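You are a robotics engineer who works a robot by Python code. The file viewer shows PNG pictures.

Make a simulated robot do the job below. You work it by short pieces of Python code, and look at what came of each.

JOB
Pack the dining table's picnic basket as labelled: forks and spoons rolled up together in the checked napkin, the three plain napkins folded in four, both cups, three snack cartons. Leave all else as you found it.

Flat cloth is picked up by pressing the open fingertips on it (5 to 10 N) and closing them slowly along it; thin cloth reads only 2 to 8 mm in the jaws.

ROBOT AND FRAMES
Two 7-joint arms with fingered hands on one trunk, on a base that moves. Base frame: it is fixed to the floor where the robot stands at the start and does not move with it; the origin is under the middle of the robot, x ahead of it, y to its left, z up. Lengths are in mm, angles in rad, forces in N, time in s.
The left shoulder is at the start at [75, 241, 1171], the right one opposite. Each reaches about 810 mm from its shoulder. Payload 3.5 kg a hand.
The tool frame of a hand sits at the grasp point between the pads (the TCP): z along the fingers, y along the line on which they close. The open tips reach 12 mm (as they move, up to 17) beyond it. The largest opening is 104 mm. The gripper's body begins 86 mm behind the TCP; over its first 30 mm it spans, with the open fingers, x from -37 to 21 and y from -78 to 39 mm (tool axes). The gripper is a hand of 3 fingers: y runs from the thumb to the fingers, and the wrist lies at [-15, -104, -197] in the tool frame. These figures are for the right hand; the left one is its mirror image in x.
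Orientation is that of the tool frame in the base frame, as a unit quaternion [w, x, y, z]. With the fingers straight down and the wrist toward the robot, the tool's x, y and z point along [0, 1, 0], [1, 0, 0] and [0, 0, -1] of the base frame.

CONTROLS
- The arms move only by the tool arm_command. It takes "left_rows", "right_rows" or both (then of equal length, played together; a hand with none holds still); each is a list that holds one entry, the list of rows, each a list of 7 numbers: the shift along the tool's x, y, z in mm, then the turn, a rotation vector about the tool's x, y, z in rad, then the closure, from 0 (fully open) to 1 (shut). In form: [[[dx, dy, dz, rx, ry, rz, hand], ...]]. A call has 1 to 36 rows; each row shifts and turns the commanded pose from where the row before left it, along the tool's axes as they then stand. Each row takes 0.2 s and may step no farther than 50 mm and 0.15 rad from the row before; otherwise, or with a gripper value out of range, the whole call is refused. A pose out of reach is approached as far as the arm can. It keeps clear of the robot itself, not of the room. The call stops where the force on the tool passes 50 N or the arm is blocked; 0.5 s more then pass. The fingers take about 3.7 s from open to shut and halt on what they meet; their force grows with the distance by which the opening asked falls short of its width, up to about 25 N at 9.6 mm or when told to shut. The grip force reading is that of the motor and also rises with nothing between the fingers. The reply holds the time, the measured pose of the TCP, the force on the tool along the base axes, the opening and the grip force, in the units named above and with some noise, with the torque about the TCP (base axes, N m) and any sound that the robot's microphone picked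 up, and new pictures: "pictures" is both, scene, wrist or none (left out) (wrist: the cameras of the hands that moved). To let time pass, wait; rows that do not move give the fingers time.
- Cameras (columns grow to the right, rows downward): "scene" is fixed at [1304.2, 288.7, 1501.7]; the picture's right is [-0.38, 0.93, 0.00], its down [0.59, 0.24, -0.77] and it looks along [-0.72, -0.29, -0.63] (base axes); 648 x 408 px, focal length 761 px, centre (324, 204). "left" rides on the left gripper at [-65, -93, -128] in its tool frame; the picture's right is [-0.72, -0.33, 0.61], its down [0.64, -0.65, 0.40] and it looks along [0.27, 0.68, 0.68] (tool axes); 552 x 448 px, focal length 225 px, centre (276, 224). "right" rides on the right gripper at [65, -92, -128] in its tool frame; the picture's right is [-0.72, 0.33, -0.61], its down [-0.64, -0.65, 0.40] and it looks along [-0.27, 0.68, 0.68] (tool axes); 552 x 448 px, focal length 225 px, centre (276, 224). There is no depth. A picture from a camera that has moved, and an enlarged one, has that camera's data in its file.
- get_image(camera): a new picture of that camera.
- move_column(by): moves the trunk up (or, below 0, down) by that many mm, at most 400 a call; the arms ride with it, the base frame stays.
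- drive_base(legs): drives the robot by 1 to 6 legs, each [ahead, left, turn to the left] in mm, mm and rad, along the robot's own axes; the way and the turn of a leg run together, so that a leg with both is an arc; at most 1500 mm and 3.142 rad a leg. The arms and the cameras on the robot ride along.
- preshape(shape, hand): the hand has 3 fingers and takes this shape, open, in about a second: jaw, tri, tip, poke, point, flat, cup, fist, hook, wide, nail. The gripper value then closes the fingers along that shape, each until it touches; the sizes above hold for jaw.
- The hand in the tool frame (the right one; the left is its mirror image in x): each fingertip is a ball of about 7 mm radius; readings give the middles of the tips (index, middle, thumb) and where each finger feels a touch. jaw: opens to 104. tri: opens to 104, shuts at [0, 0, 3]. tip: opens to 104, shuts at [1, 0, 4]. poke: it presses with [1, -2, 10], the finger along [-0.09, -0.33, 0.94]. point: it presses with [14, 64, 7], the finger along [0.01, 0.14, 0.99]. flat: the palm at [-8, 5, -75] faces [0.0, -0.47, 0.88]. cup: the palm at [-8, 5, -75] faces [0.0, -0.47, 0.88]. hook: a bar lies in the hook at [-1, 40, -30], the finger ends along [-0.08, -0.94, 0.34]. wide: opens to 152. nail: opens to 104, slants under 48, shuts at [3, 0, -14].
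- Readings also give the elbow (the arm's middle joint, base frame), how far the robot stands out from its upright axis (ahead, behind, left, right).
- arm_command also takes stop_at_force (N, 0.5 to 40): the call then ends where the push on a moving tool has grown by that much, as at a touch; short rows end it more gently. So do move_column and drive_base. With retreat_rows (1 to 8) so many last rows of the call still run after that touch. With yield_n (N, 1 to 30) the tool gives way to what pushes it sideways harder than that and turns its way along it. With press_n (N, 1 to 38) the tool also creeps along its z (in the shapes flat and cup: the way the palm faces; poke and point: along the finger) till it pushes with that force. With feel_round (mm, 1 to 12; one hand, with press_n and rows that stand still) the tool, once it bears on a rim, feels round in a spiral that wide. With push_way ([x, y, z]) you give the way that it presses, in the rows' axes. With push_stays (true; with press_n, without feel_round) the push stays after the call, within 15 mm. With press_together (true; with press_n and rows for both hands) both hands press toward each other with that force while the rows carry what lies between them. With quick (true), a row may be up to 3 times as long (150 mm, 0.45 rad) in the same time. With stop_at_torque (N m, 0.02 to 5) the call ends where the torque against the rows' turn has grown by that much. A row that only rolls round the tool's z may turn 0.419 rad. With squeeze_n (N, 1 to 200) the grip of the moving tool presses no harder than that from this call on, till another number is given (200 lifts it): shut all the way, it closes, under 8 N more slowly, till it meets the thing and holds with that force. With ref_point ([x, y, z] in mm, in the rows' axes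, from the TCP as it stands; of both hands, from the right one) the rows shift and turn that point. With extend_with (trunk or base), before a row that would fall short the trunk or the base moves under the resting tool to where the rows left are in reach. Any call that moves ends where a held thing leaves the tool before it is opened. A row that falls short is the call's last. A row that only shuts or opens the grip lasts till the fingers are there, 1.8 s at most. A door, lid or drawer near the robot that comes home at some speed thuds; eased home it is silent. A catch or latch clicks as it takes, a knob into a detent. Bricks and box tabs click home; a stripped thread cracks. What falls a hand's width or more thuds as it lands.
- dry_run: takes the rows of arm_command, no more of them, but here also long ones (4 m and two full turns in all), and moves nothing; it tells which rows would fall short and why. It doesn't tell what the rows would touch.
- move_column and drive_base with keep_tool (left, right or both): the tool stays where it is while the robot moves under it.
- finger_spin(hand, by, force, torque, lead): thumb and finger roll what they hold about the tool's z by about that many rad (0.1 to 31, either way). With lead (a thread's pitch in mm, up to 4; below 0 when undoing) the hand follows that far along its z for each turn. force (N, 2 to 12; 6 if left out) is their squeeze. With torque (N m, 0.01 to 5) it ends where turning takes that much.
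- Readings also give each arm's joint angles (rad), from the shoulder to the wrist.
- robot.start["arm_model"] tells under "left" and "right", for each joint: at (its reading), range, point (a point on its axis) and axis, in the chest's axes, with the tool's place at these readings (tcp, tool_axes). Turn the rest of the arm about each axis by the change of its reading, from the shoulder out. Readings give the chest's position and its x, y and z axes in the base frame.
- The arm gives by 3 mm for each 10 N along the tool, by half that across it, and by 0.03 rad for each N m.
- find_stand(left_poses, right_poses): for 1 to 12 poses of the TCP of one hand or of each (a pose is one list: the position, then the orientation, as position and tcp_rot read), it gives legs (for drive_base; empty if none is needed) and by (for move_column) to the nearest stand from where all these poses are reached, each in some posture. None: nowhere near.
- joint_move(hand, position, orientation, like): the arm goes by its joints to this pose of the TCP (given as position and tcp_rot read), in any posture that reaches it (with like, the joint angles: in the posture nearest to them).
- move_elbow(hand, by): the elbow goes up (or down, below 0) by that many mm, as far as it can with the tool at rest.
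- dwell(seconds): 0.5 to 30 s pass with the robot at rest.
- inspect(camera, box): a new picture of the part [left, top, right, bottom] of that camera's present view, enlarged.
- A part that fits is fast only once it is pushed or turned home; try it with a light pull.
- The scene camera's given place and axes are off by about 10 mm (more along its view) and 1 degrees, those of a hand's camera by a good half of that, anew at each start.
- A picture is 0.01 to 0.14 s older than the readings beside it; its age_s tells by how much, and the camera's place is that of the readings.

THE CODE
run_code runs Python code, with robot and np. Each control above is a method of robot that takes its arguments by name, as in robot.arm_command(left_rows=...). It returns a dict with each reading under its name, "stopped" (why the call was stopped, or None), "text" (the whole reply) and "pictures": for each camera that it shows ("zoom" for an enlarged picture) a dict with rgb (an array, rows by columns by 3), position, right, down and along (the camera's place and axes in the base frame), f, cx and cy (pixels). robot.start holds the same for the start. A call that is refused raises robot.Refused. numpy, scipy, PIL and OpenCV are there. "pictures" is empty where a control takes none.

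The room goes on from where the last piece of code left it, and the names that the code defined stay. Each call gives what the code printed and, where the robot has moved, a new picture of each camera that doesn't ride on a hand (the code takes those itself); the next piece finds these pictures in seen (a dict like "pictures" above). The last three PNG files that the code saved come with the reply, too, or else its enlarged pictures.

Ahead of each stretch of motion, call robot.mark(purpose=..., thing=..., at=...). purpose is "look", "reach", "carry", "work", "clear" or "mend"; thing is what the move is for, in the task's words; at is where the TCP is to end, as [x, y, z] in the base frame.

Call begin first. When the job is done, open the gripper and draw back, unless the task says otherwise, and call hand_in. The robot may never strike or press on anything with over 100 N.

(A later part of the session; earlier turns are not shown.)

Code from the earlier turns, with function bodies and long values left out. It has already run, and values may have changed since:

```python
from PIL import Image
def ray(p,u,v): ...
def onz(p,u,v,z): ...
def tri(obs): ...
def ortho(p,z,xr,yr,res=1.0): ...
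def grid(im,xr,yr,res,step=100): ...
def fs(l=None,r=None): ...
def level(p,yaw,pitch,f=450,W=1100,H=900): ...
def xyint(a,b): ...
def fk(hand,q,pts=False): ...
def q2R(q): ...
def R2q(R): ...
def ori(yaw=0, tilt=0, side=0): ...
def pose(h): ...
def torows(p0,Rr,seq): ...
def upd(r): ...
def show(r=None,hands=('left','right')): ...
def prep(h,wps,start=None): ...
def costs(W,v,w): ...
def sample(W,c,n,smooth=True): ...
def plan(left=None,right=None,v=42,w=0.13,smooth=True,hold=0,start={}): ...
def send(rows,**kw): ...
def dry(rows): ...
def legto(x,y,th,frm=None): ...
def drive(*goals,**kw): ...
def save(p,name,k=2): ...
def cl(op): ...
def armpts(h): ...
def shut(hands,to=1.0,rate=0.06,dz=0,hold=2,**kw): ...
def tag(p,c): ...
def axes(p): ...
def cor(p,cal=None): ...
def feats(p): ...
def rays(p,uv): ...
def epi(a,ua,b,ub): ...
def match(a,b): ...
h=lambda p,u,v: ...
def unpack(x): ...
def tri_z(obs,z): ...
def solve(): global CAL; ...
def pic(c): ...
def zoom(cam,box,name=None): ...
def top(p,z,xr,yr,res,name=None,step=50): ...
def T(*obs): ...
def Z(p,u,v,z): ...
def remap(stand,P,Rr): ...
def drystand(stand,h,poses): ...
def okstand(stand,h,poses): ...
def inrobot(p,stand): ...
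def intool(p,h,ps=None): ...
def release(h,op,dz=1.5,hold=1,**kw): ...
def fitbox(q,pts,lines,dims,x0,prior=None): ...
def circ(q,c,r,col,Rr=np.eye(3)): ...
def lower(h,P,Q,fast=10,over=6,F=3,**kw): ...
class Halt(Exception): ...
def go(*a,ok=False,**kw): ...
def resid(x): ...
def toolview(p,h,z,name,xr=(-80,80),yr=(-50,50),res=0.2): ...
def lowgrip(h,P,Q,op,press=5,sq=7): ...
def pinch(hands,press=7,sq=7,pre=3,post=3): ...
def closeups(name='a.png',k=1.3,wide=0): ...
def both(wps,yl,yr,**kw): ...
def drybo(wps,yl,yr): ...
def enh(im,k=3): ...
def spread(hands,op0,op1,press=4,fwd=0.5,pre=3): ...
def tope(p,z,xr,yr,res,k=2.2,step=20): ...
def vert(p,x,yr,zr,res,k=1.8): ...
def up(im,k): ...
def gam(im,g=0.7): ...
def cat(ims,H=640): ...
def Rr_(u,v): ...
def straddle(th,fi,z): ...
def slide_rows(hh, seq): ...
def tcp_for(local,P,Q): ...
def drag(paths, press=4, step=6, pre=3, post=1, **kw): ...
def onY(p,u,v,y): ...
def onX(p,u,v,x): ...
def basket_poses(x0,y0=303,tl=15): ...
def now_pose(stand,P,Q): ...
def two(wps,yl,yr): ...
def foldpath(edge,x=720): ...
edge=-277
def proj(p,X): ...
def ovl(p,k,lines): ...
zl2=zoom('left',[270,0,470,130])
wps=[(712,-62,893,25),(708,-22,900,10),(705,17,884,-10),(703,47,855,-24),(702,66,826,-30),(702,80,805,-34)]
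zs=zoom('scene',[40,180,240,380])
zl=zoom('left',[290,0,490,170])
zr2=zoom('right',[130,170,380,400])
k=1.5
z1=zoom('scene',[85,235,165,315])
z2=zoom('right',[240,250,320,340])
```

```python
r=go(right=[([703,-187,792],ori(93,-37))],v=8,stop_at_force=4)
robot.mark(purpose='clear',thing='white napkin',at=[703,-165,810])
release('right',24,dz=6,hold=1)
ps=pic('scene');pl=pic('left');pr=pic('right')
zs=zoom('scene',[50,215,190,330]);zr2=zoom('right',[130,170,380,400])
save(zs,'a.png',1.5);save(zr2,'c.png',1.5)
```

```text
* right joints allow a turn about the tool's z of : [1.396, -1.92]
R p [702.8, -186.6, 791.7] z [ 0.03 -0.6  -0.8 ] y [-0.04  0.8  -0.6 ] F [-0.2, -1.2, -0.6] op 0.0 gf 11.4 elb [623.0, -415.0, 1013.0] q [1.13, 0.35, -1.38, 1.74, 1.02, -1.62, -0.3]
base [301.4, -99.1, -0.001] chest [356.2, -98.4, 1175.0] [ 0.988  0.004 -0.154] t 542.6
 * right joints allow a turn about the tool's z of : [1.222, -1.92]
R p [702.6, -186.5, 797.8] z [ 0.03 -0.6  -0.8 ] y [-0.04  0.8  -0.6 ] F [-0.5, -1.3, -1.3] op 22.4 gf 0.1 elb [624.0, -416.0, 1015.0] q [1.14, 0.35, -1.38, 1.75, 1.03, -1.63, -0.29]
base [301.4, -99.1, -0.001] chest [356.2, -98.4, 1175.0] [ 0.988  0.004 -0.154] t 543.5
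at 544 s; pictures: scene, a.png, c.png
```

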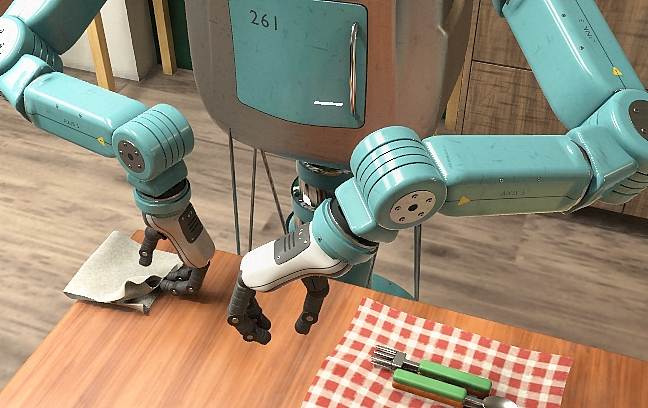

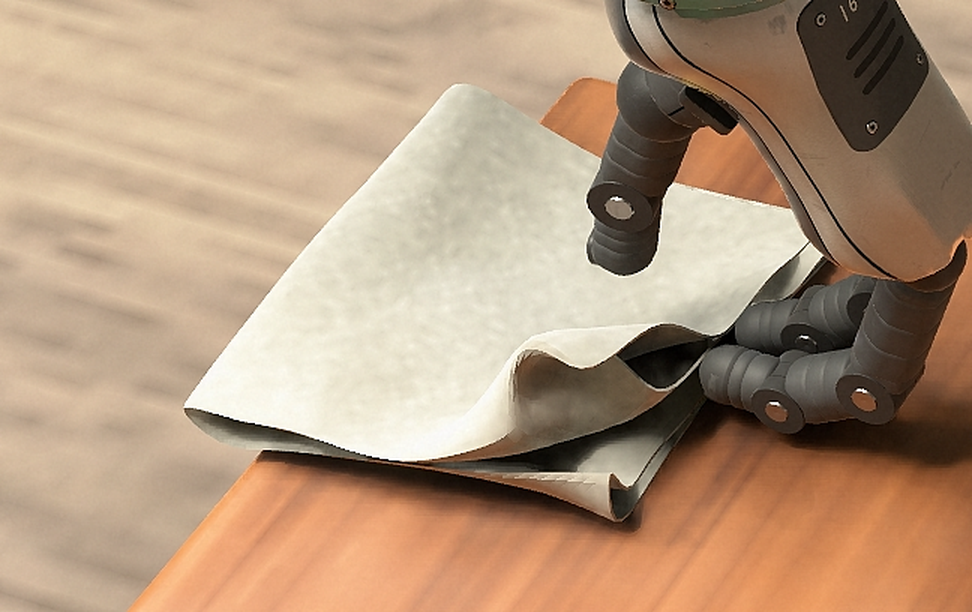

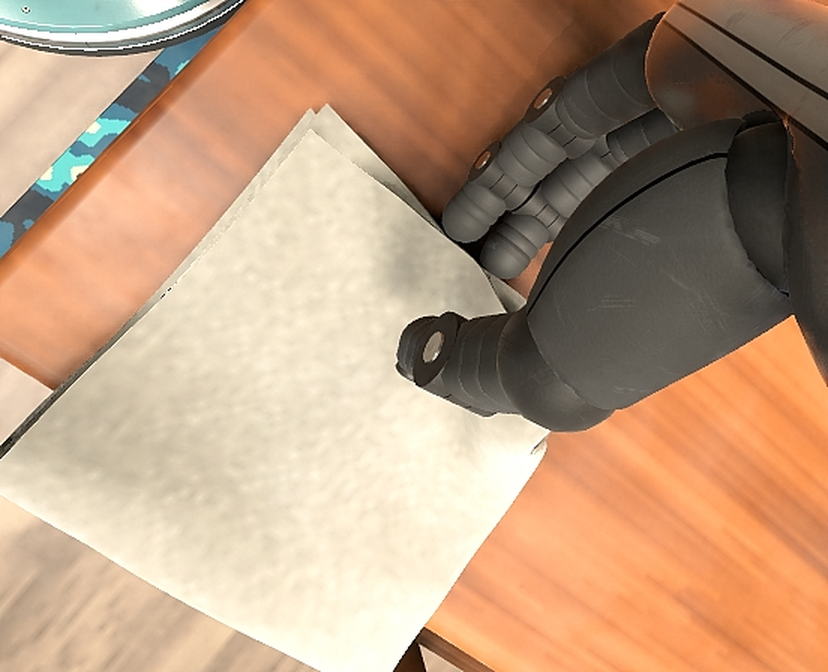

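```python
r=go(right=[([703,-174,803],ori(93,-37)),([704,-172,840],ori(92,-28))],v=16)
ps=pic('scene');pl=pic('left');pr=pic('right')
zs=zoom('scene',[50,215,190,330]);zr2=zoom('right',[130,150,380,380])
save(zs,'a.png',1.5);save(zr2,'b.png',1.5)
Image.fromarray(tope(pr,776,(620,800),(-330,-140),0.3)).save('c.png')
```

```text
* right joints allow a turn about the tool's z of : [2.967, -2.793]
R p [704.3, -172.2, 839.9] z [ 0.02 -0.47 -0.88] y [-0.03  0.88 -0.47] F [-0.6, -1.1, -1.5] op 24.1 gf 0.1 elb [625.0, -431.0, 1024.0] q [1.16, 0.4, -1.26, 1.85, 1.12, -1.61, -0.29]
base [301.4, -99.1, -0.001] chest [356.2, -98.4, 1175.0] [ 0.988  0.004 -0.154] t 545.3
at 545 s; pictures: scene, a.png, b.png, c.png
```

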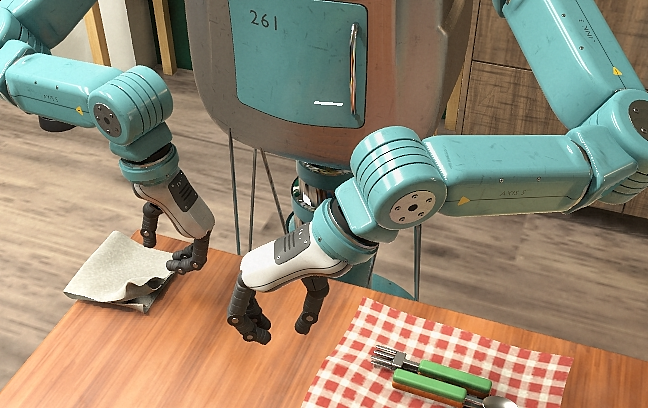

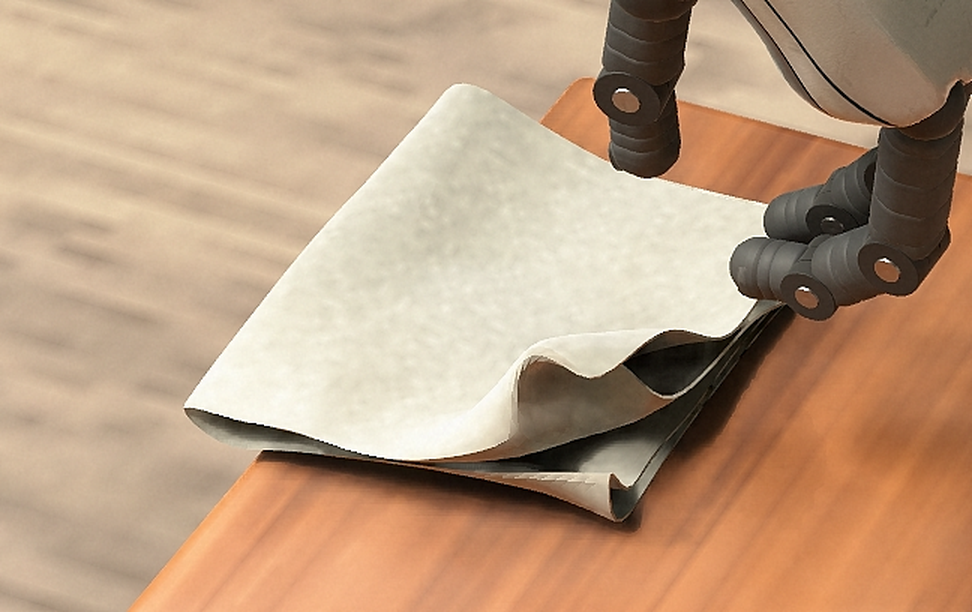

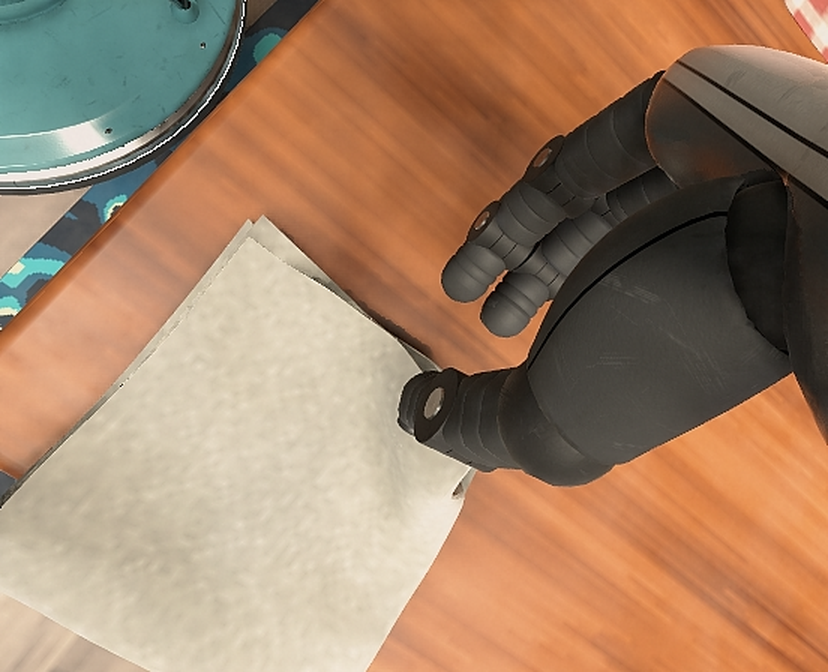

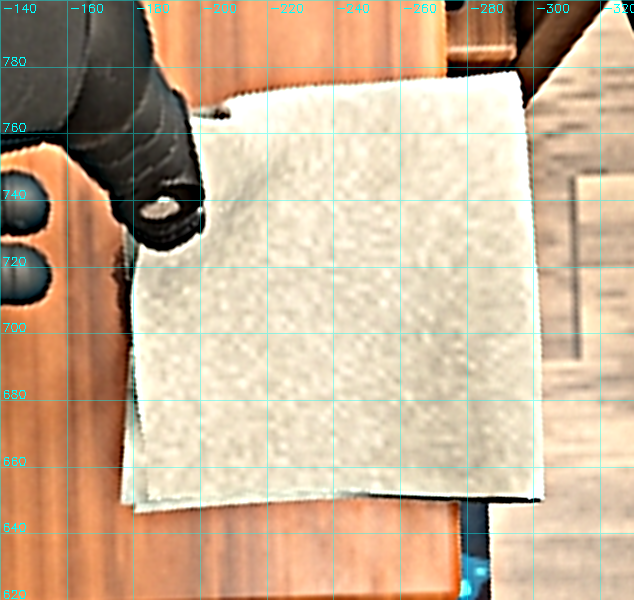

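```python
zl=zoom('left',[320,50,430,160]);z2=zoom('right',[230,250,320,340]);z1=zoom('scene',[95,255,175,320])
save(zl,'a.png',1.5);save(z2,'b.png',1.5);save(z1,'c.png',1.5)
```

```text
at 545 s; pictures: a.png, b.png, c.png
```

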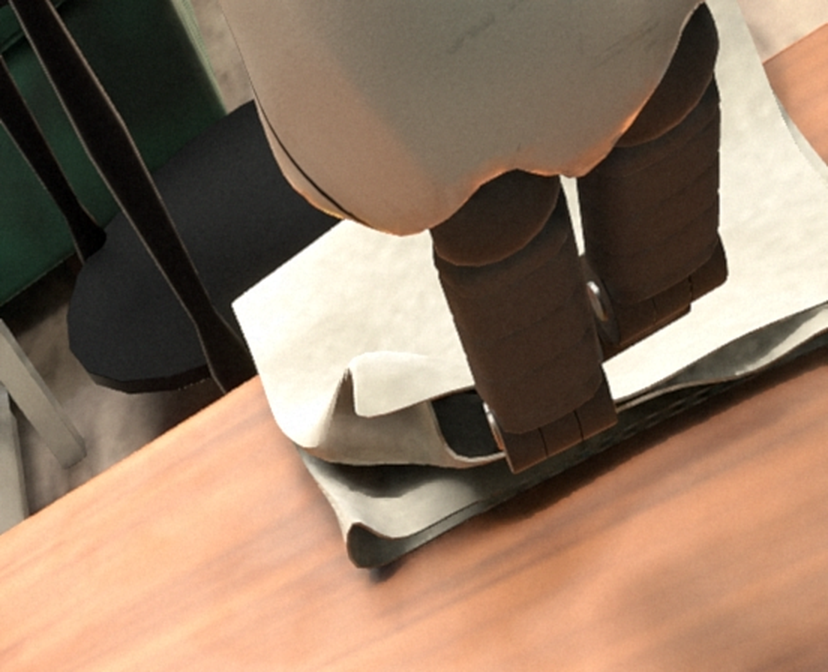

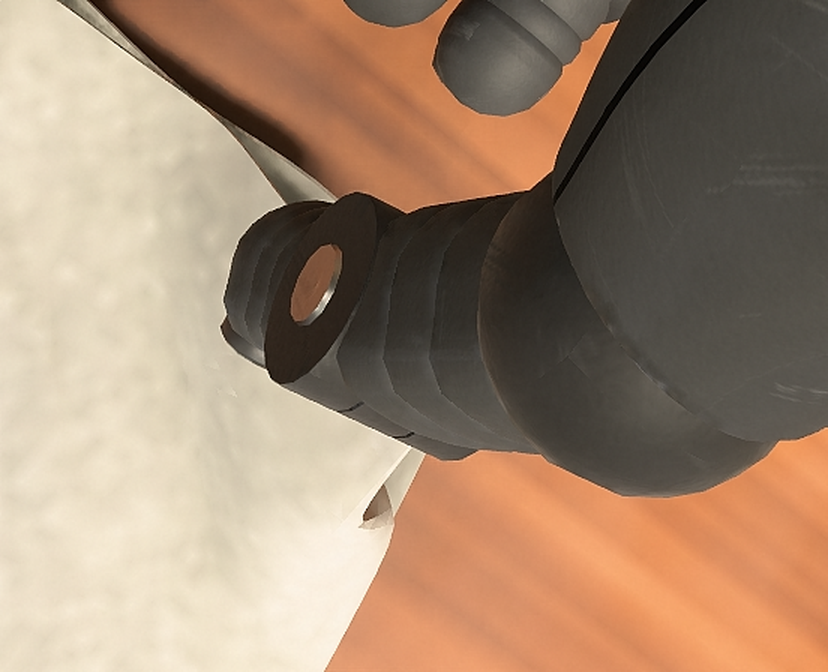

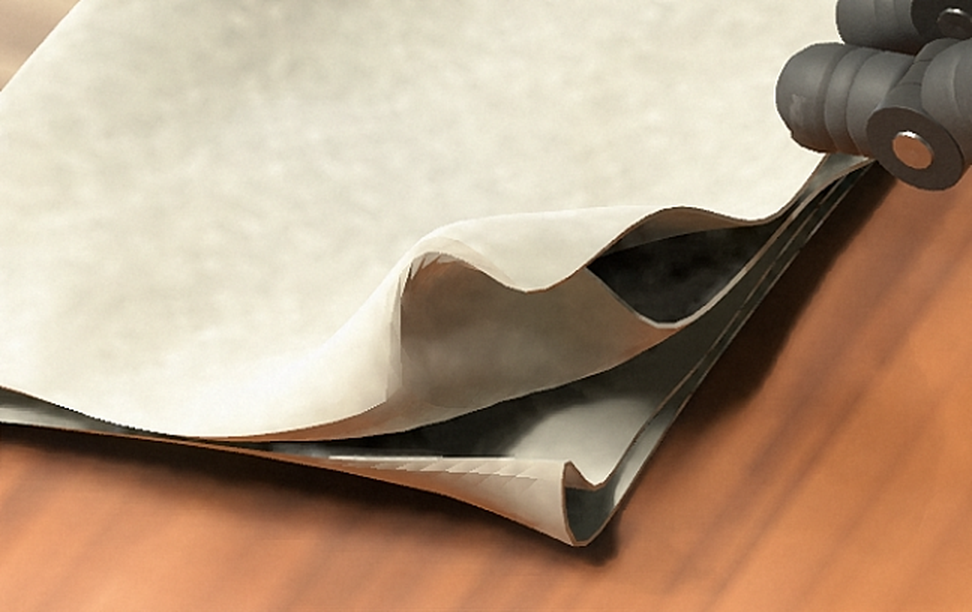

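```python
print('hook top',T((z1,425/k,248/k),(zl,350/k,366/k)), T((z1,425/k,248/k),(z2,362/k,527/k)))
print('tip',T((z1,527/k,291/k),(zl,358/k,415/k)))
print('cross',T((z1,588/k,267/k),(zl,430/k,400/k)))
print('low',T((z1,668/k,326/k),(zl,470/k,458/k)))
print('lower corner',T((z1,578/k,546/k),(zl,362/k,567/k)),T((z1,568/k,462/k),(zl,356/k,523/k)))
print('kink',T((z1,385/k,402/k),(zl,315/k,447/k)))
```

```text
hook top (array([ 742.8, -209.8,  805.2]), [0.7, 0.7]) (array([ 746.9, -207. ,  809.3]), [0.7, 0.7])
tip (array([ 744.3, -192.9,  804.7]), [0.8, 0.8])
cross (array([ 730.4, -193.6,  797. ]), [1.5, 1.5])
low (array([ 727.1, -184.7,  784.8]), [0.8, 0.8])
lower corner (array([ 757. , -182.9,  771.2]), [0.8, 0.8]) (array([ 753.7, -184.2,  783.8]), [0.7, 0.7])
kink (array([ 757.3, -209.9,  789.2]), [0.8, 0.8])
at 545 s; pictures: none, as the robot has not moved
```

```python
robot.mark(purpose='work',thing='white napkin, smooth the raised corner',at=[764,-180,791])
r=go(right=[([712,-215,838],ori(80,-12),cl(8)),([723,-243,812],ori(68,-3),cl(2)),([726,-238,795],ori(65,0),cl(2))],v=16)
r=go(right=[([742,-212,792],ori(65,0)),([758,-190,790],ori(65,0))],v=7,stop_at_force=5,ok=True)
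z1=zoom('scene',[50,215,190,330]);zl=zoom('left',[290,30,450,180])
save(z1,'a.png',1.5);save(zl,'b.png',1.5)
```

```text
* right joints allow a turn about the tool's z of : [2.094, -3.142]
R p [725.7, -238.2, 795.1] z [-0.  0. -1.] y [0.43 0.9  0.  ] F [0.8, -0.4, -0.1] op 0.7 gf 0.0 elb [512.0, -550.0, 1002.0] q [0.75, 0.86, -0.98, 1.98, 1.1, -0.96, -0.24]
base [301.4, -99.1, -0.001] chest [356.2, -98.4, 1175.0] [ 0.988  0.004 -0.154] t 547.5
 * right joints allow a turn about the tool's z of : [2.094, -2.967]
R p [758.1, -189.6, 789.2] z [-0.01  0.   -1.  ] y [0.43 0.9  0.  ] F [-0.3, -0.6, -0.5] op 0.7 gf 0.0 elb [547.0, -504.0, 983.0] q [0.83, 0.66, -1.02, 1.83, 1.04, -1.01, -0.22]
base [301.4, -99.1, -0.001] chest [356.2, -98.4, 1175.0] [ 0.988  0.004 -0.154] t 550.4
at 550 s; pictures: scene, a.png, b.png
```

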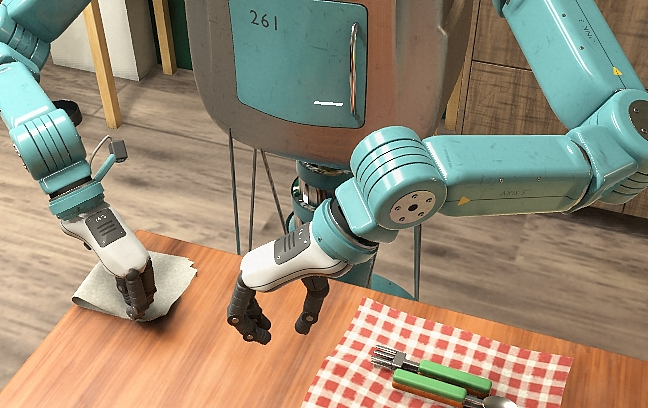

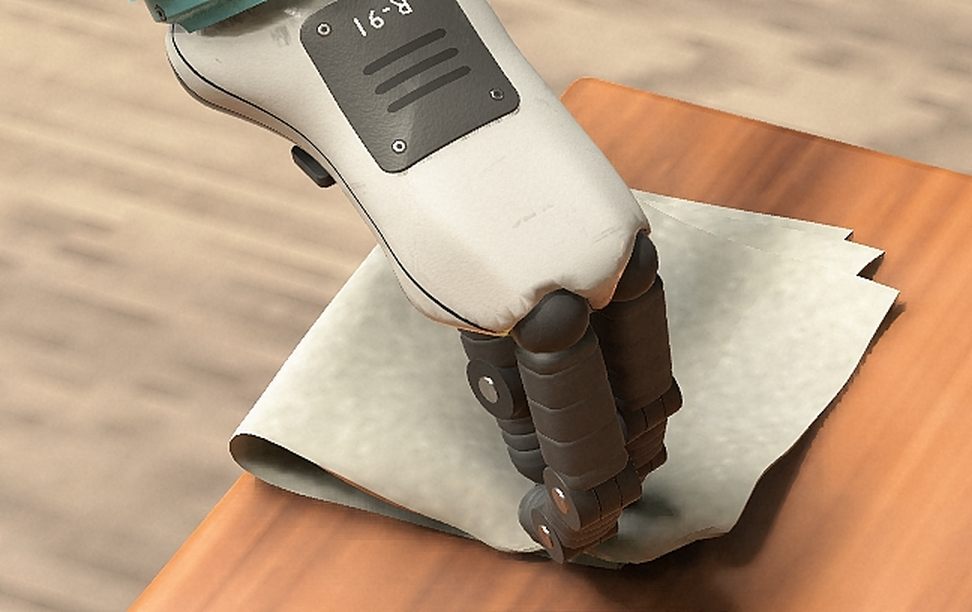

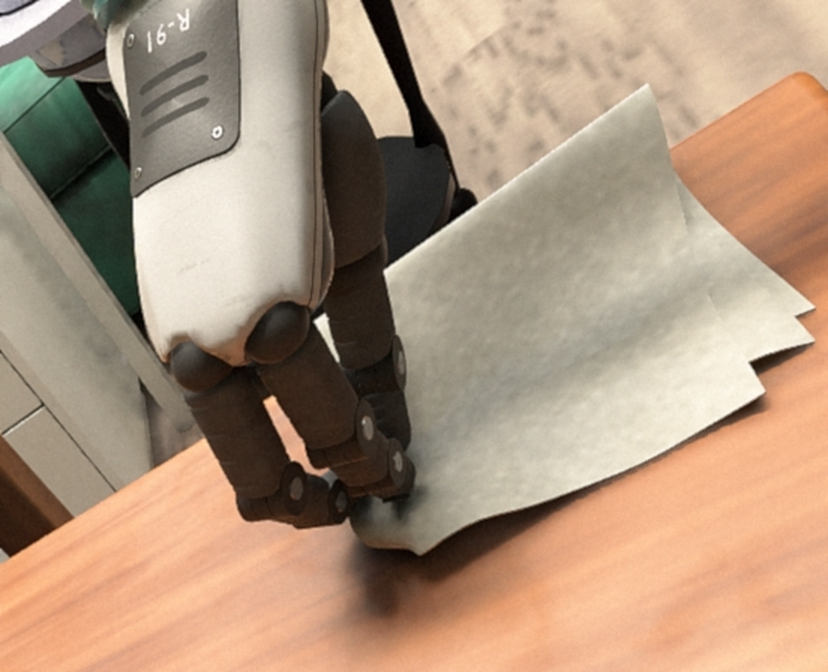

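```python
print('corners',T((z1,853/k,229/k),(zl,815/k,308/k)),T((z1,884/k,252/k),(zl,815/k,343/k)),T((z1,899/k,292/k),(zl,765/k,392/k)))
print('spine near',Z(zl,648/k,84/k,782),'spine far',Z(z1,231/k,445/k,778))
print('end pt',T((z1,730/k,533/k),(zl,420/k,555/k)))
pr=pic('right');zr2=zoom('right',[100,100,380,380]);save(zr2,'a.png',1.6)
Image.fromarray(tope(pr,777,(620,810),(-330,-130),0.3)).save('b.png')
Image.fromarray(tope(zl,777,(620,810),(-330,-130),0.3)).save('c.png')
```

```text
corners (array([ 642.4, -183.7,  767.3]), [0.4, 0.4]) (array([ 646.1, -172.5,  766.1]), [0.4, 0.4]) (array([ 661.3, -159.1,  770.3]), [0.6, 0.6])
spine near [ 648.7 -300.2  782. ] spine far [ 775.8 -279.2  778. ]
end pt (array([ 754. , -152.7,  776.1]), [0.8, 0.8])
at 550 s; pictures: a.png, b.png, c.png
```

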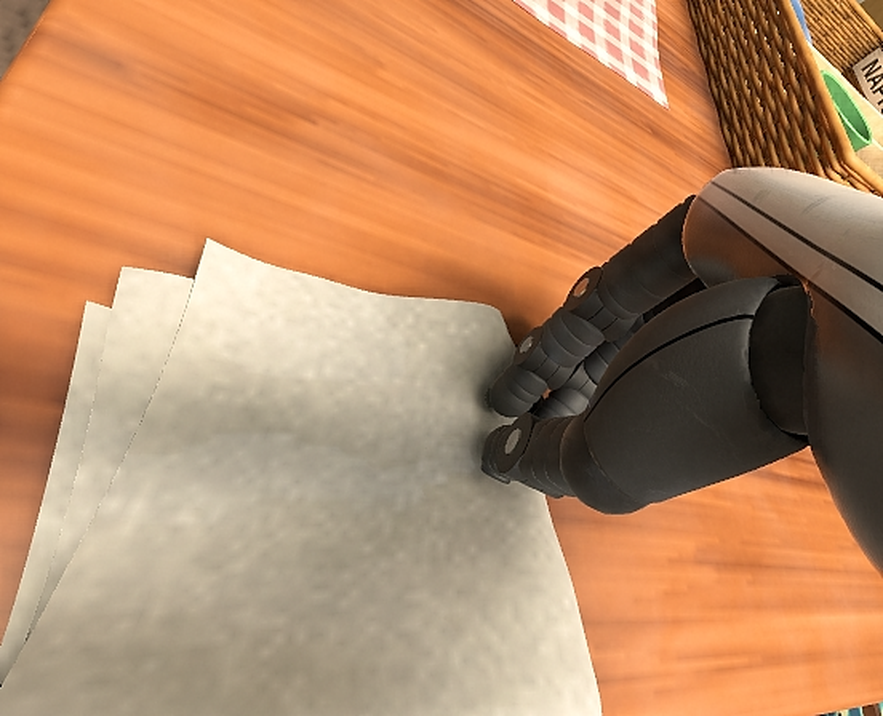

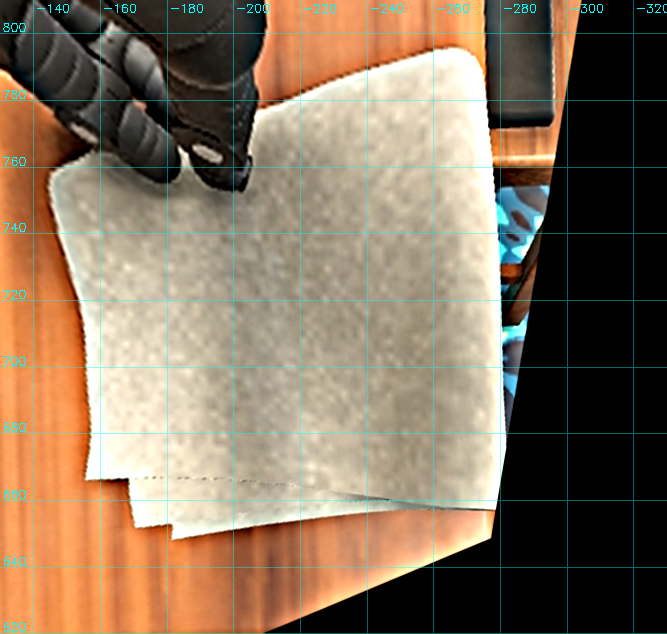

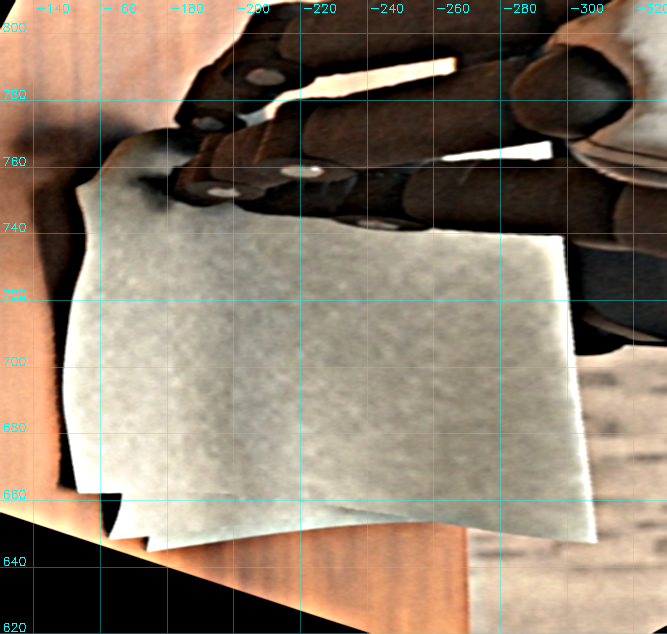

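```python
robot.mark(purpose='mend',thing='white napkin, slide the upper half back',at=[748,-211,788])
r=go(right=[([757,-191,788],ori(65,0)),([748,-211,788],ori(65,0))],v=5,stop_at_force=5,ok=True)
z1=zoom('scene',[50,215,190,330]);zl=zoom('left',[290,30,450,180]);pr=pic('right')
save(z1,'a.png',1.5);save(zl,'b.png',1.5)
Image.fromarray(tope(pr,775,(620,810),(-330,-130),0.3)).save('c.png')
```

```text
* right joints allow a turn about the tool's z of : [2.094, -2.967]
R p [748.0, -211.6, 789.2] z [ 0.01 -0.   -1.  ] y [0.42 0.91 0.  ] F [0.1, 0.3, -1.1] op 0.7 gf 0.0 elb [533.0, -523.0, 989.0] q [0.79, 0.74, -1.0, 1.88, 1.06, -0.99, -0.25]
base [301.4, -99.1, -0.001] chest [356.1, -98.4, 1175.0] [ 0.988  0.004 -0.154] t 552.2
at 552 s; pictures: scene, a.png, b.png, c.png
```

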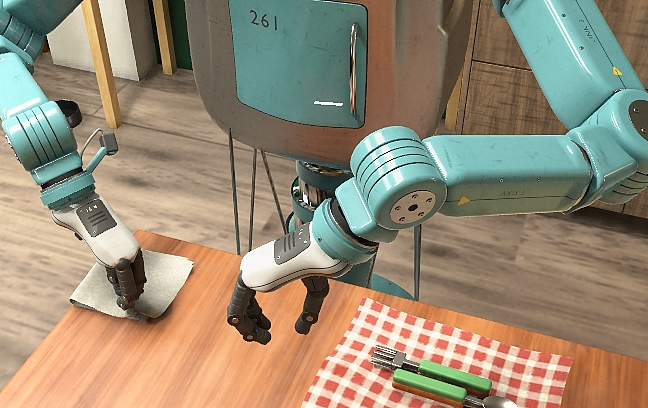

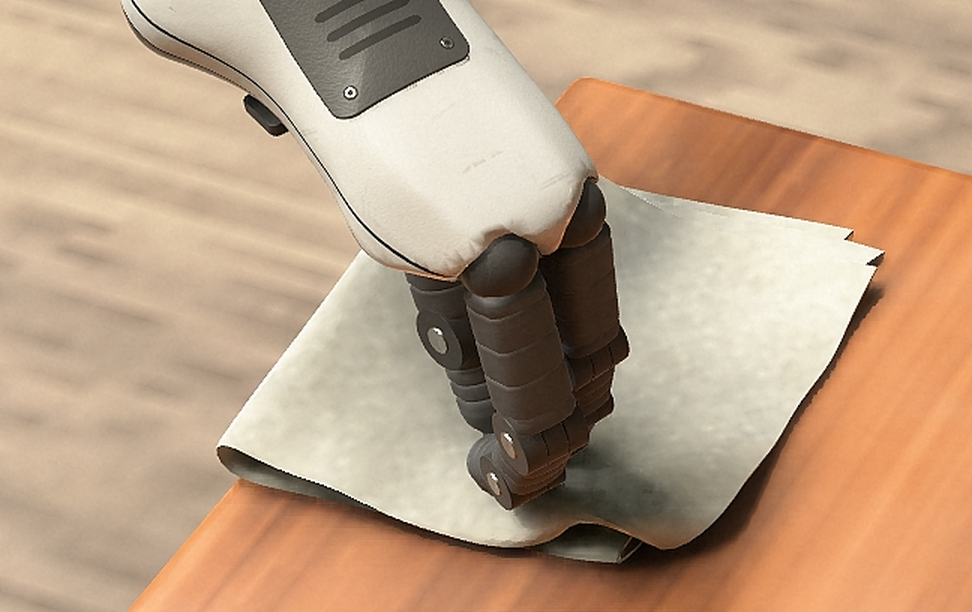

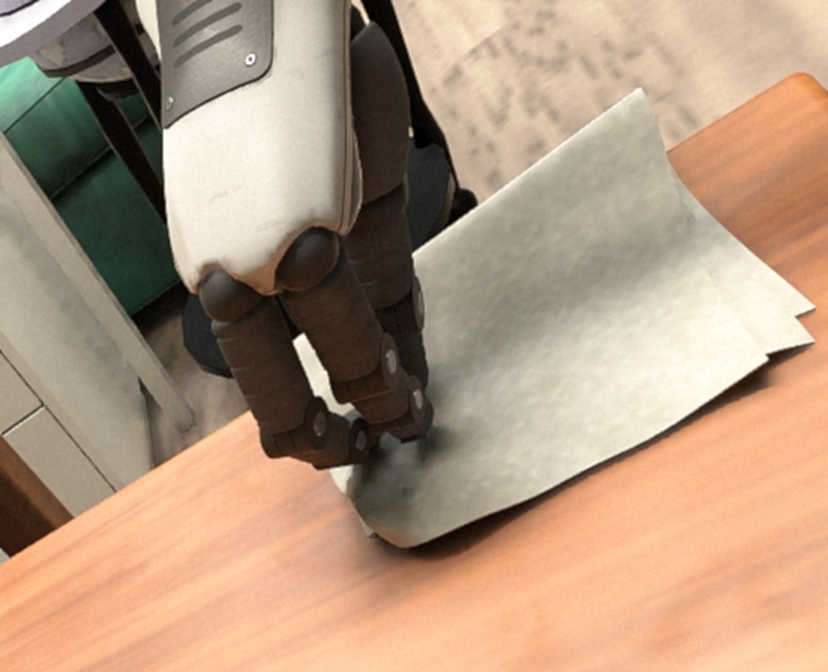

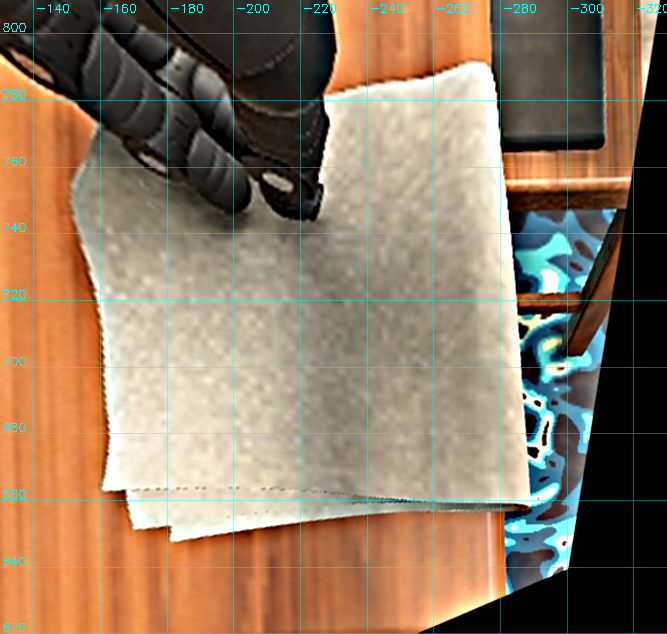

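```python
r=drag({'right':[(-6,-17)]},press=3,step=4,pre=3,post=1)
z1=zoom('scene',[50,215,190,330]);zl=zoom('left',[290,30,450,180]);pr=pic('right')
save(z1,'a.png',1.5);save(zl,'b.png',1.5)
Image.fromarray(tope(pr,775,(620,810),(-330,-130),0.3)).save('c.png')
```

```text
* right joints allow a turn about the tool's z of : [2.269, -3.142]
R p [741.2, -228.0, 782.6] z [ 0.01 -0.   -1.  ] y [0.42 0.91 0.  ] F [-0.4, 0.5, 1.7] op 2.7 gf 3.9 elb [522.0, -536.0, 993.0] q [0.76, 0.79, -1.0, 1.9, 1.09, -0.96, -0.28]
base [301.4, -99.1, -0.001] chest [356.0, -98.3, 1175.0] [ 0.988  0.004 -0.153] t 554.6
None
at 555 s; pictures: scene, a.png, b.png, c.png
```

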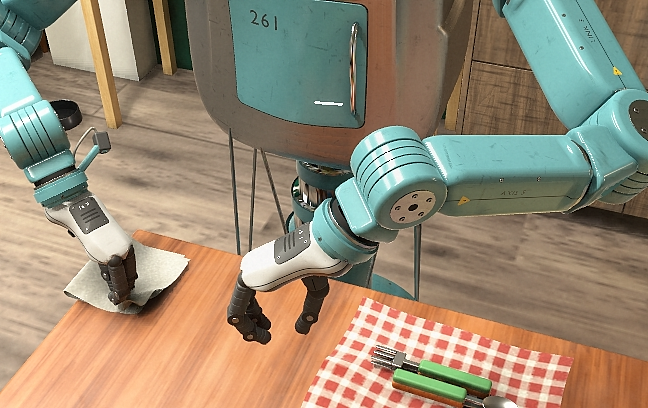

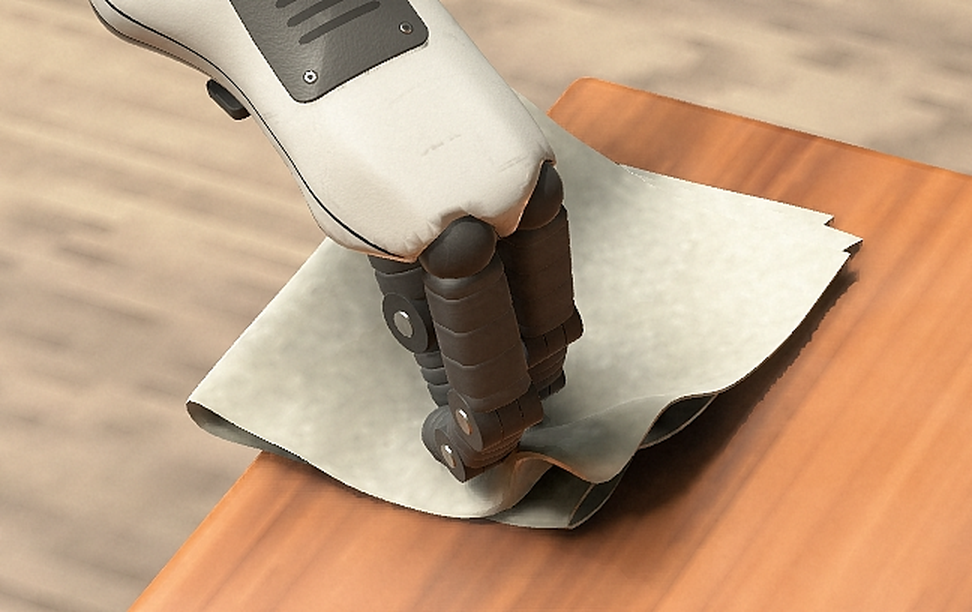

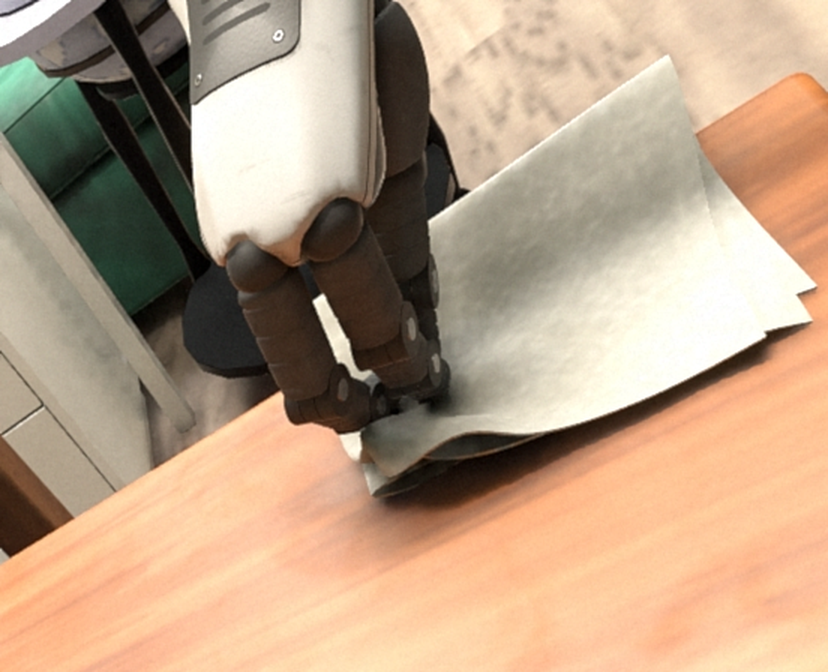

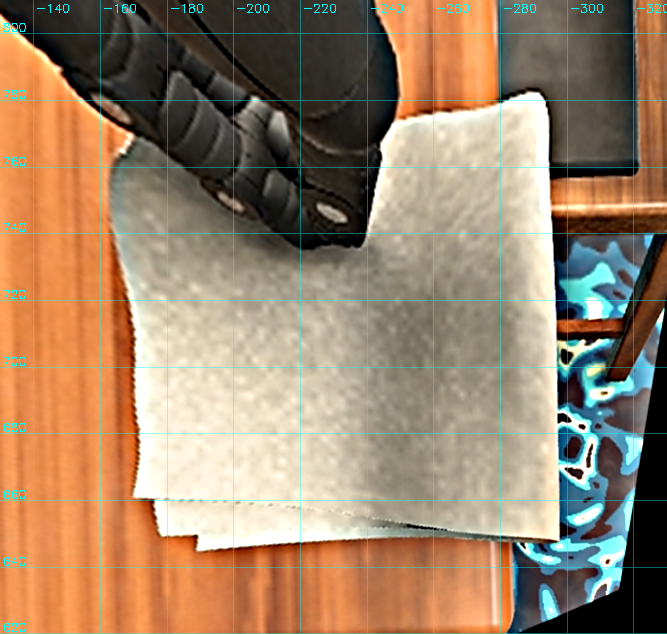

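```python
X=712
robot.mark(purpose='clear',thing='white napkin',at=[735,-240,830])
release('right',12,dz=4,hold=0)
robot.mark(purpose='reach',thing='white napkin, spine',at=[X,edge-10,780])
r=go(right=[([739,-232,812],ori(67,2),cl(16)),([728,-275,842],ori(78,20),cl(28)),([716,edge-46,822],ori(88,46),cl(34)),([X,edge-40,789],ori(91,59),cl(34))],v=26)
zs=zoom('scene',[40,215,190,330]);zr2=zoom('right',[190,210,310,310]);zl=zoom('left',[290,30,450,180])
L=[([650,-298,z],[790,-298,z],(255,0,0) if z==770 else (0,255,255)) for z in (760,770,780,790)]+[([x,-298,760],[x,-298,790],(255,255,0)) for x in (660,680,700,720,740,760)]
Image.fromarray(ovl(zr2,1.6,L)).save('b.png');save(zs,'a.png',1.5);save(zl,'c.png',1.5)
```

```text
* right joints allow a turn about the tool's z of : [2.269, -3.142]
R p [741.9, -227.8, 786.3] z [ 0.01 -0.   -1.  ] y [0.42 0.91 0.  ] F [0.4, -0.2, -0.6] op 8.8 gf 0.1 elb [523.0, -536.0, 994.0] q [0.77, 0.79, -1.0, 1.9, 1.09, -0.97, -0.28]
base [301.4, -99.1, -0.001] chest [356.2, -98.4, 1175.0] [ 0.988  0.004 -0.154] t 555.3
 * right joints allow a turn about the tool's z of : [1.745, -1.047]
R p [711.6, -317.4, 789.0] z [-0.01  0.86 -0.52] y [-0.    0.52  0.86] F [0.5, 0.7, 1.1] op 32.6 gf 0.1 elb [493.0, -505.0, 946.0] q [0.53, 0.63, -0.55, 0.88, 2.47, -1.68, -2.04]
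base [301.4, -99.1, -0.001] chest [356.2, -98.4, 1175.0] [ 0.988  0.004 -0.154] t 558.1
at 558 s; pictures: scene, b.png, a.png, c.png
```

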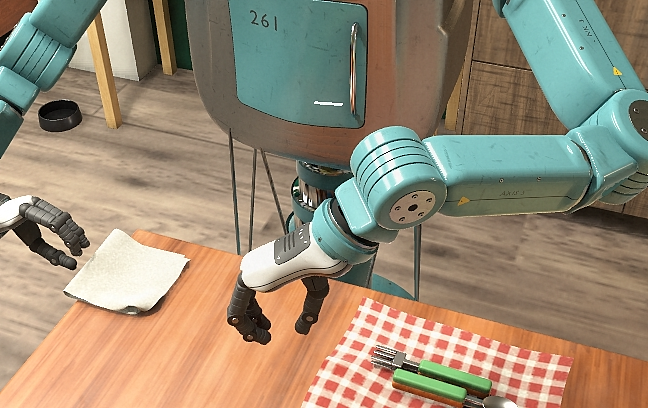

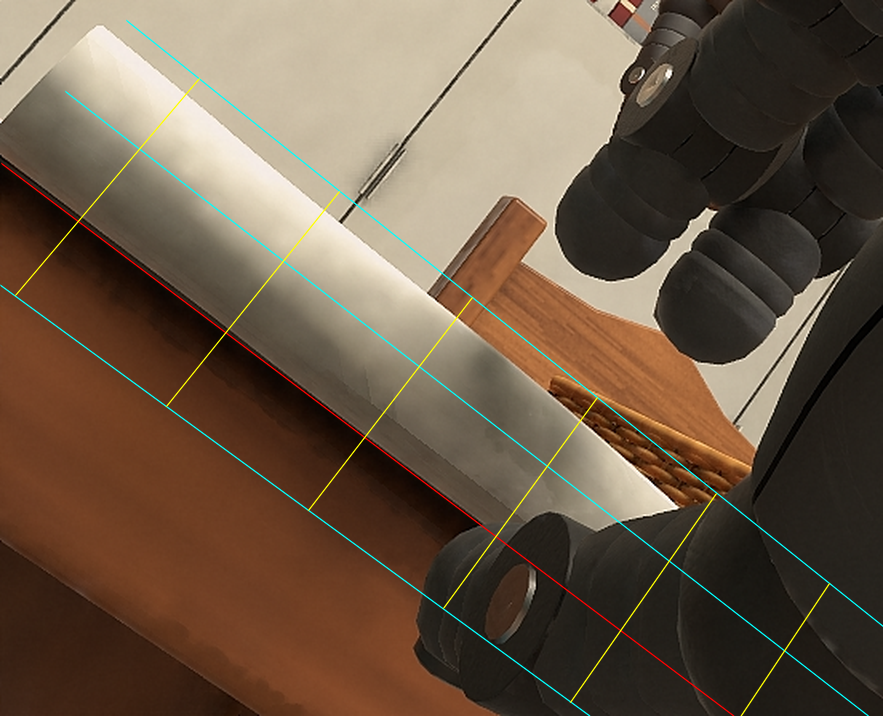

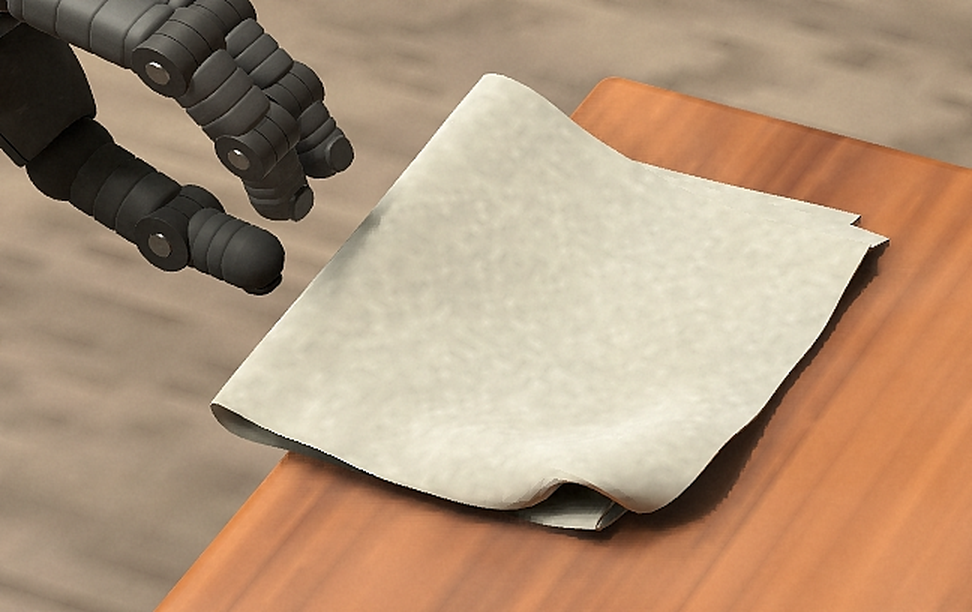

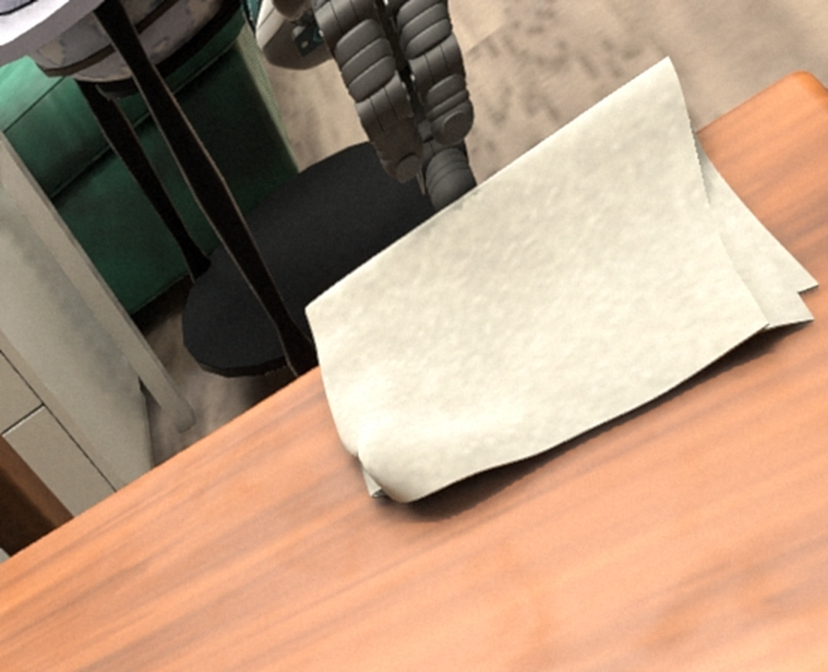

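```python
r=go(right=[([X,edge-24,781],ori(91,59),cl(33)),([X,edge-10,780],ori(91,59),cl(30))],v=10,stop_at_force=5)
r=send({'right':[[0,0,0,0,0,0,1.0]]*2},squeeze_n=12);show(r,['right'])
zs=zoom('scene',[40,215,190,330]);zr2=zoom('right',[200,215,330,320])
save(zs,'a.png',1.5);save(zr2,'b.png',1.5)
for stand in [(426,260,0.28),(410,400,0),(425,450,0),(430,350,0.15),(430,300,0.3),(430,200,0.4),(430,150,0.5)]:
    print(stand,drystand(stand,'right',basket_poses(1190)))
```

```text
* right joints allow a turn about the tool's z of : [1.745, -1.222]
R p [711.1, -286.8, 779.4] z [-0.02  0.86 -0.52] y [-0.01  0.52  0.86] F [-0.2, 0.4, 0.2] op 28.9 gf 0.2 elb [494.0, -495.0, 940.0] q [0.53, 0.6, -0.6, 0.9, 2.48, -1.61, -2.06]
base [301.4, -99.1, -0.001] chest [356.1, -98.3, 1175.2] [ 0.988  0.004 -0.153] t 559.9
 * left_mean force : [1.01, -0.54, -0.37]
 * right_mean force : [-0.05, 0.27, 0.75]
 * right joints allow a turn about the tool's z of : [1.745, -1.222]
R p [711.2, -287.0, 780.1] z [-0.02  0.86 -0.52] y [-0.01  0.52  0.86] F [-0.3, 0.5, 1.5] op 0.0 gf 11.6 elb [494.0, -495.0, 940.0] q [0.53, 0.6, -0.6, 0.91, 2.48, -1.61, -2.06]
base [301.4, -99.1, -0.001] chest [356.0, -98.4, 1175.2] [ 0.988  0.004 -0.153] t 562.0
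(426, 260, 0.28) every row is in reach
(410, 400, 0) every row is in reach
(425, 450, 0) every row is in reach
(430, 350, 0.15) every row is in reach
(430, 300, 0.3) every row is in reach
(430, 200, 0.4) every row is in reach
(430, 150, 0.5) every row is in reach
at 562 s; pictures: scene, a.png, b.png
```

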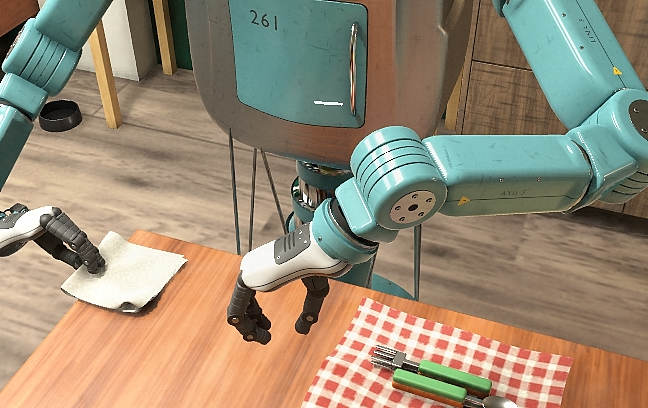

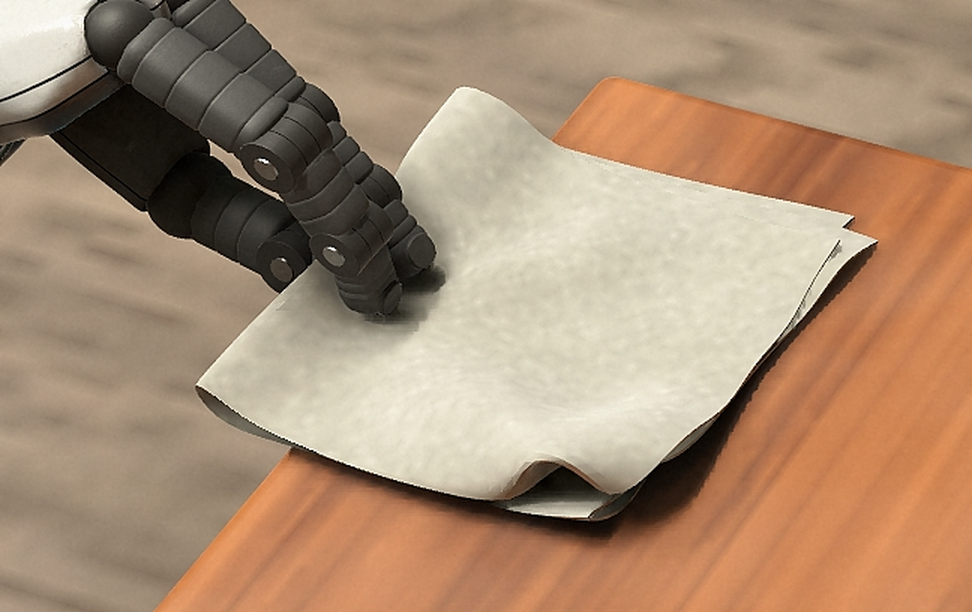

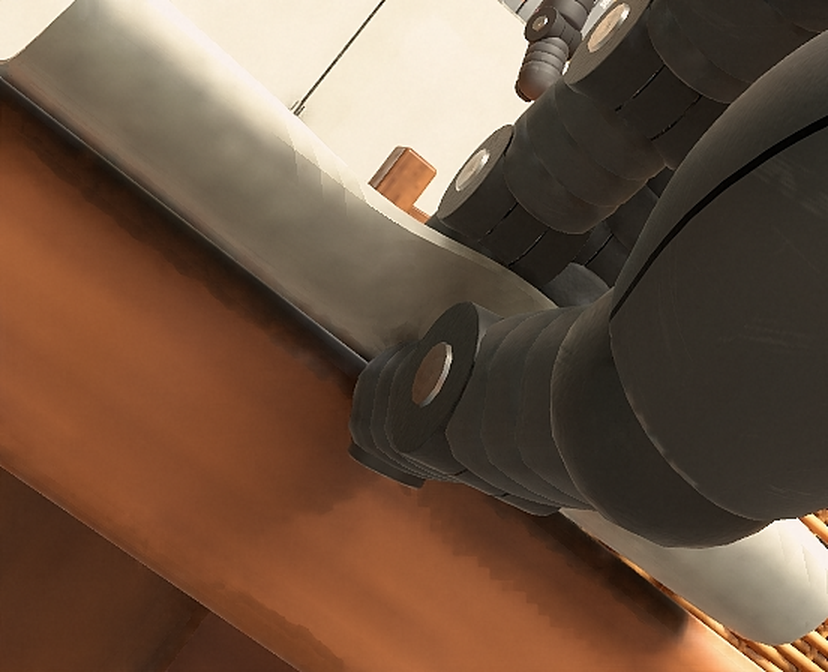

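```python
stand=(426,260,0.28)
robot.mark(purpose='carry',thing='white napkin, folded in four, to NAPKINS',at=[1080,303,800])
P,Q=remap(stand,[1020,301,1020],ori(1.5,28));print(P)
r=go(right=[([X,edge-22,800],ori(91,56)),([X+2,edge-34,860],ori(88,47)),([X+12,edge-36,935],ori(72,39)),([775,-285,995],ori(30,33)),(P,Q)],v=30)
zs=zoom('scene',[0,100,260,380]);pl=pic('left');pr=pic('right')
save(zs,'a.png',1.5);save(pl,'b.png',1.6);save(pr,'c.png',1.6)
```

```text
[ 883.47246889 -224.43411732 1020.        ]
 * right joints allow a turn about the tool's z of : [1.222, -4.363]
R p [882.9, -223.8, 1020.3] z [ 0.46 -0.12 -0.88] y [ 0.85 -0.22  0.48] F [0.0, 0.0, -1.9] op 0.0 gf 12.1 elb [589.0, -369.0, 958.0] q [0.86, 0.16, -0.67, 2.03, -0.33, -1.74, 0.76]
base [301.4, -99.1, -0.001] chest [356.1, -98.5, 1175.1] [ 0.988  0.004 -0.154] t 567.1
at 567 s; pictures: scene, a.png, b.png, c.png
```

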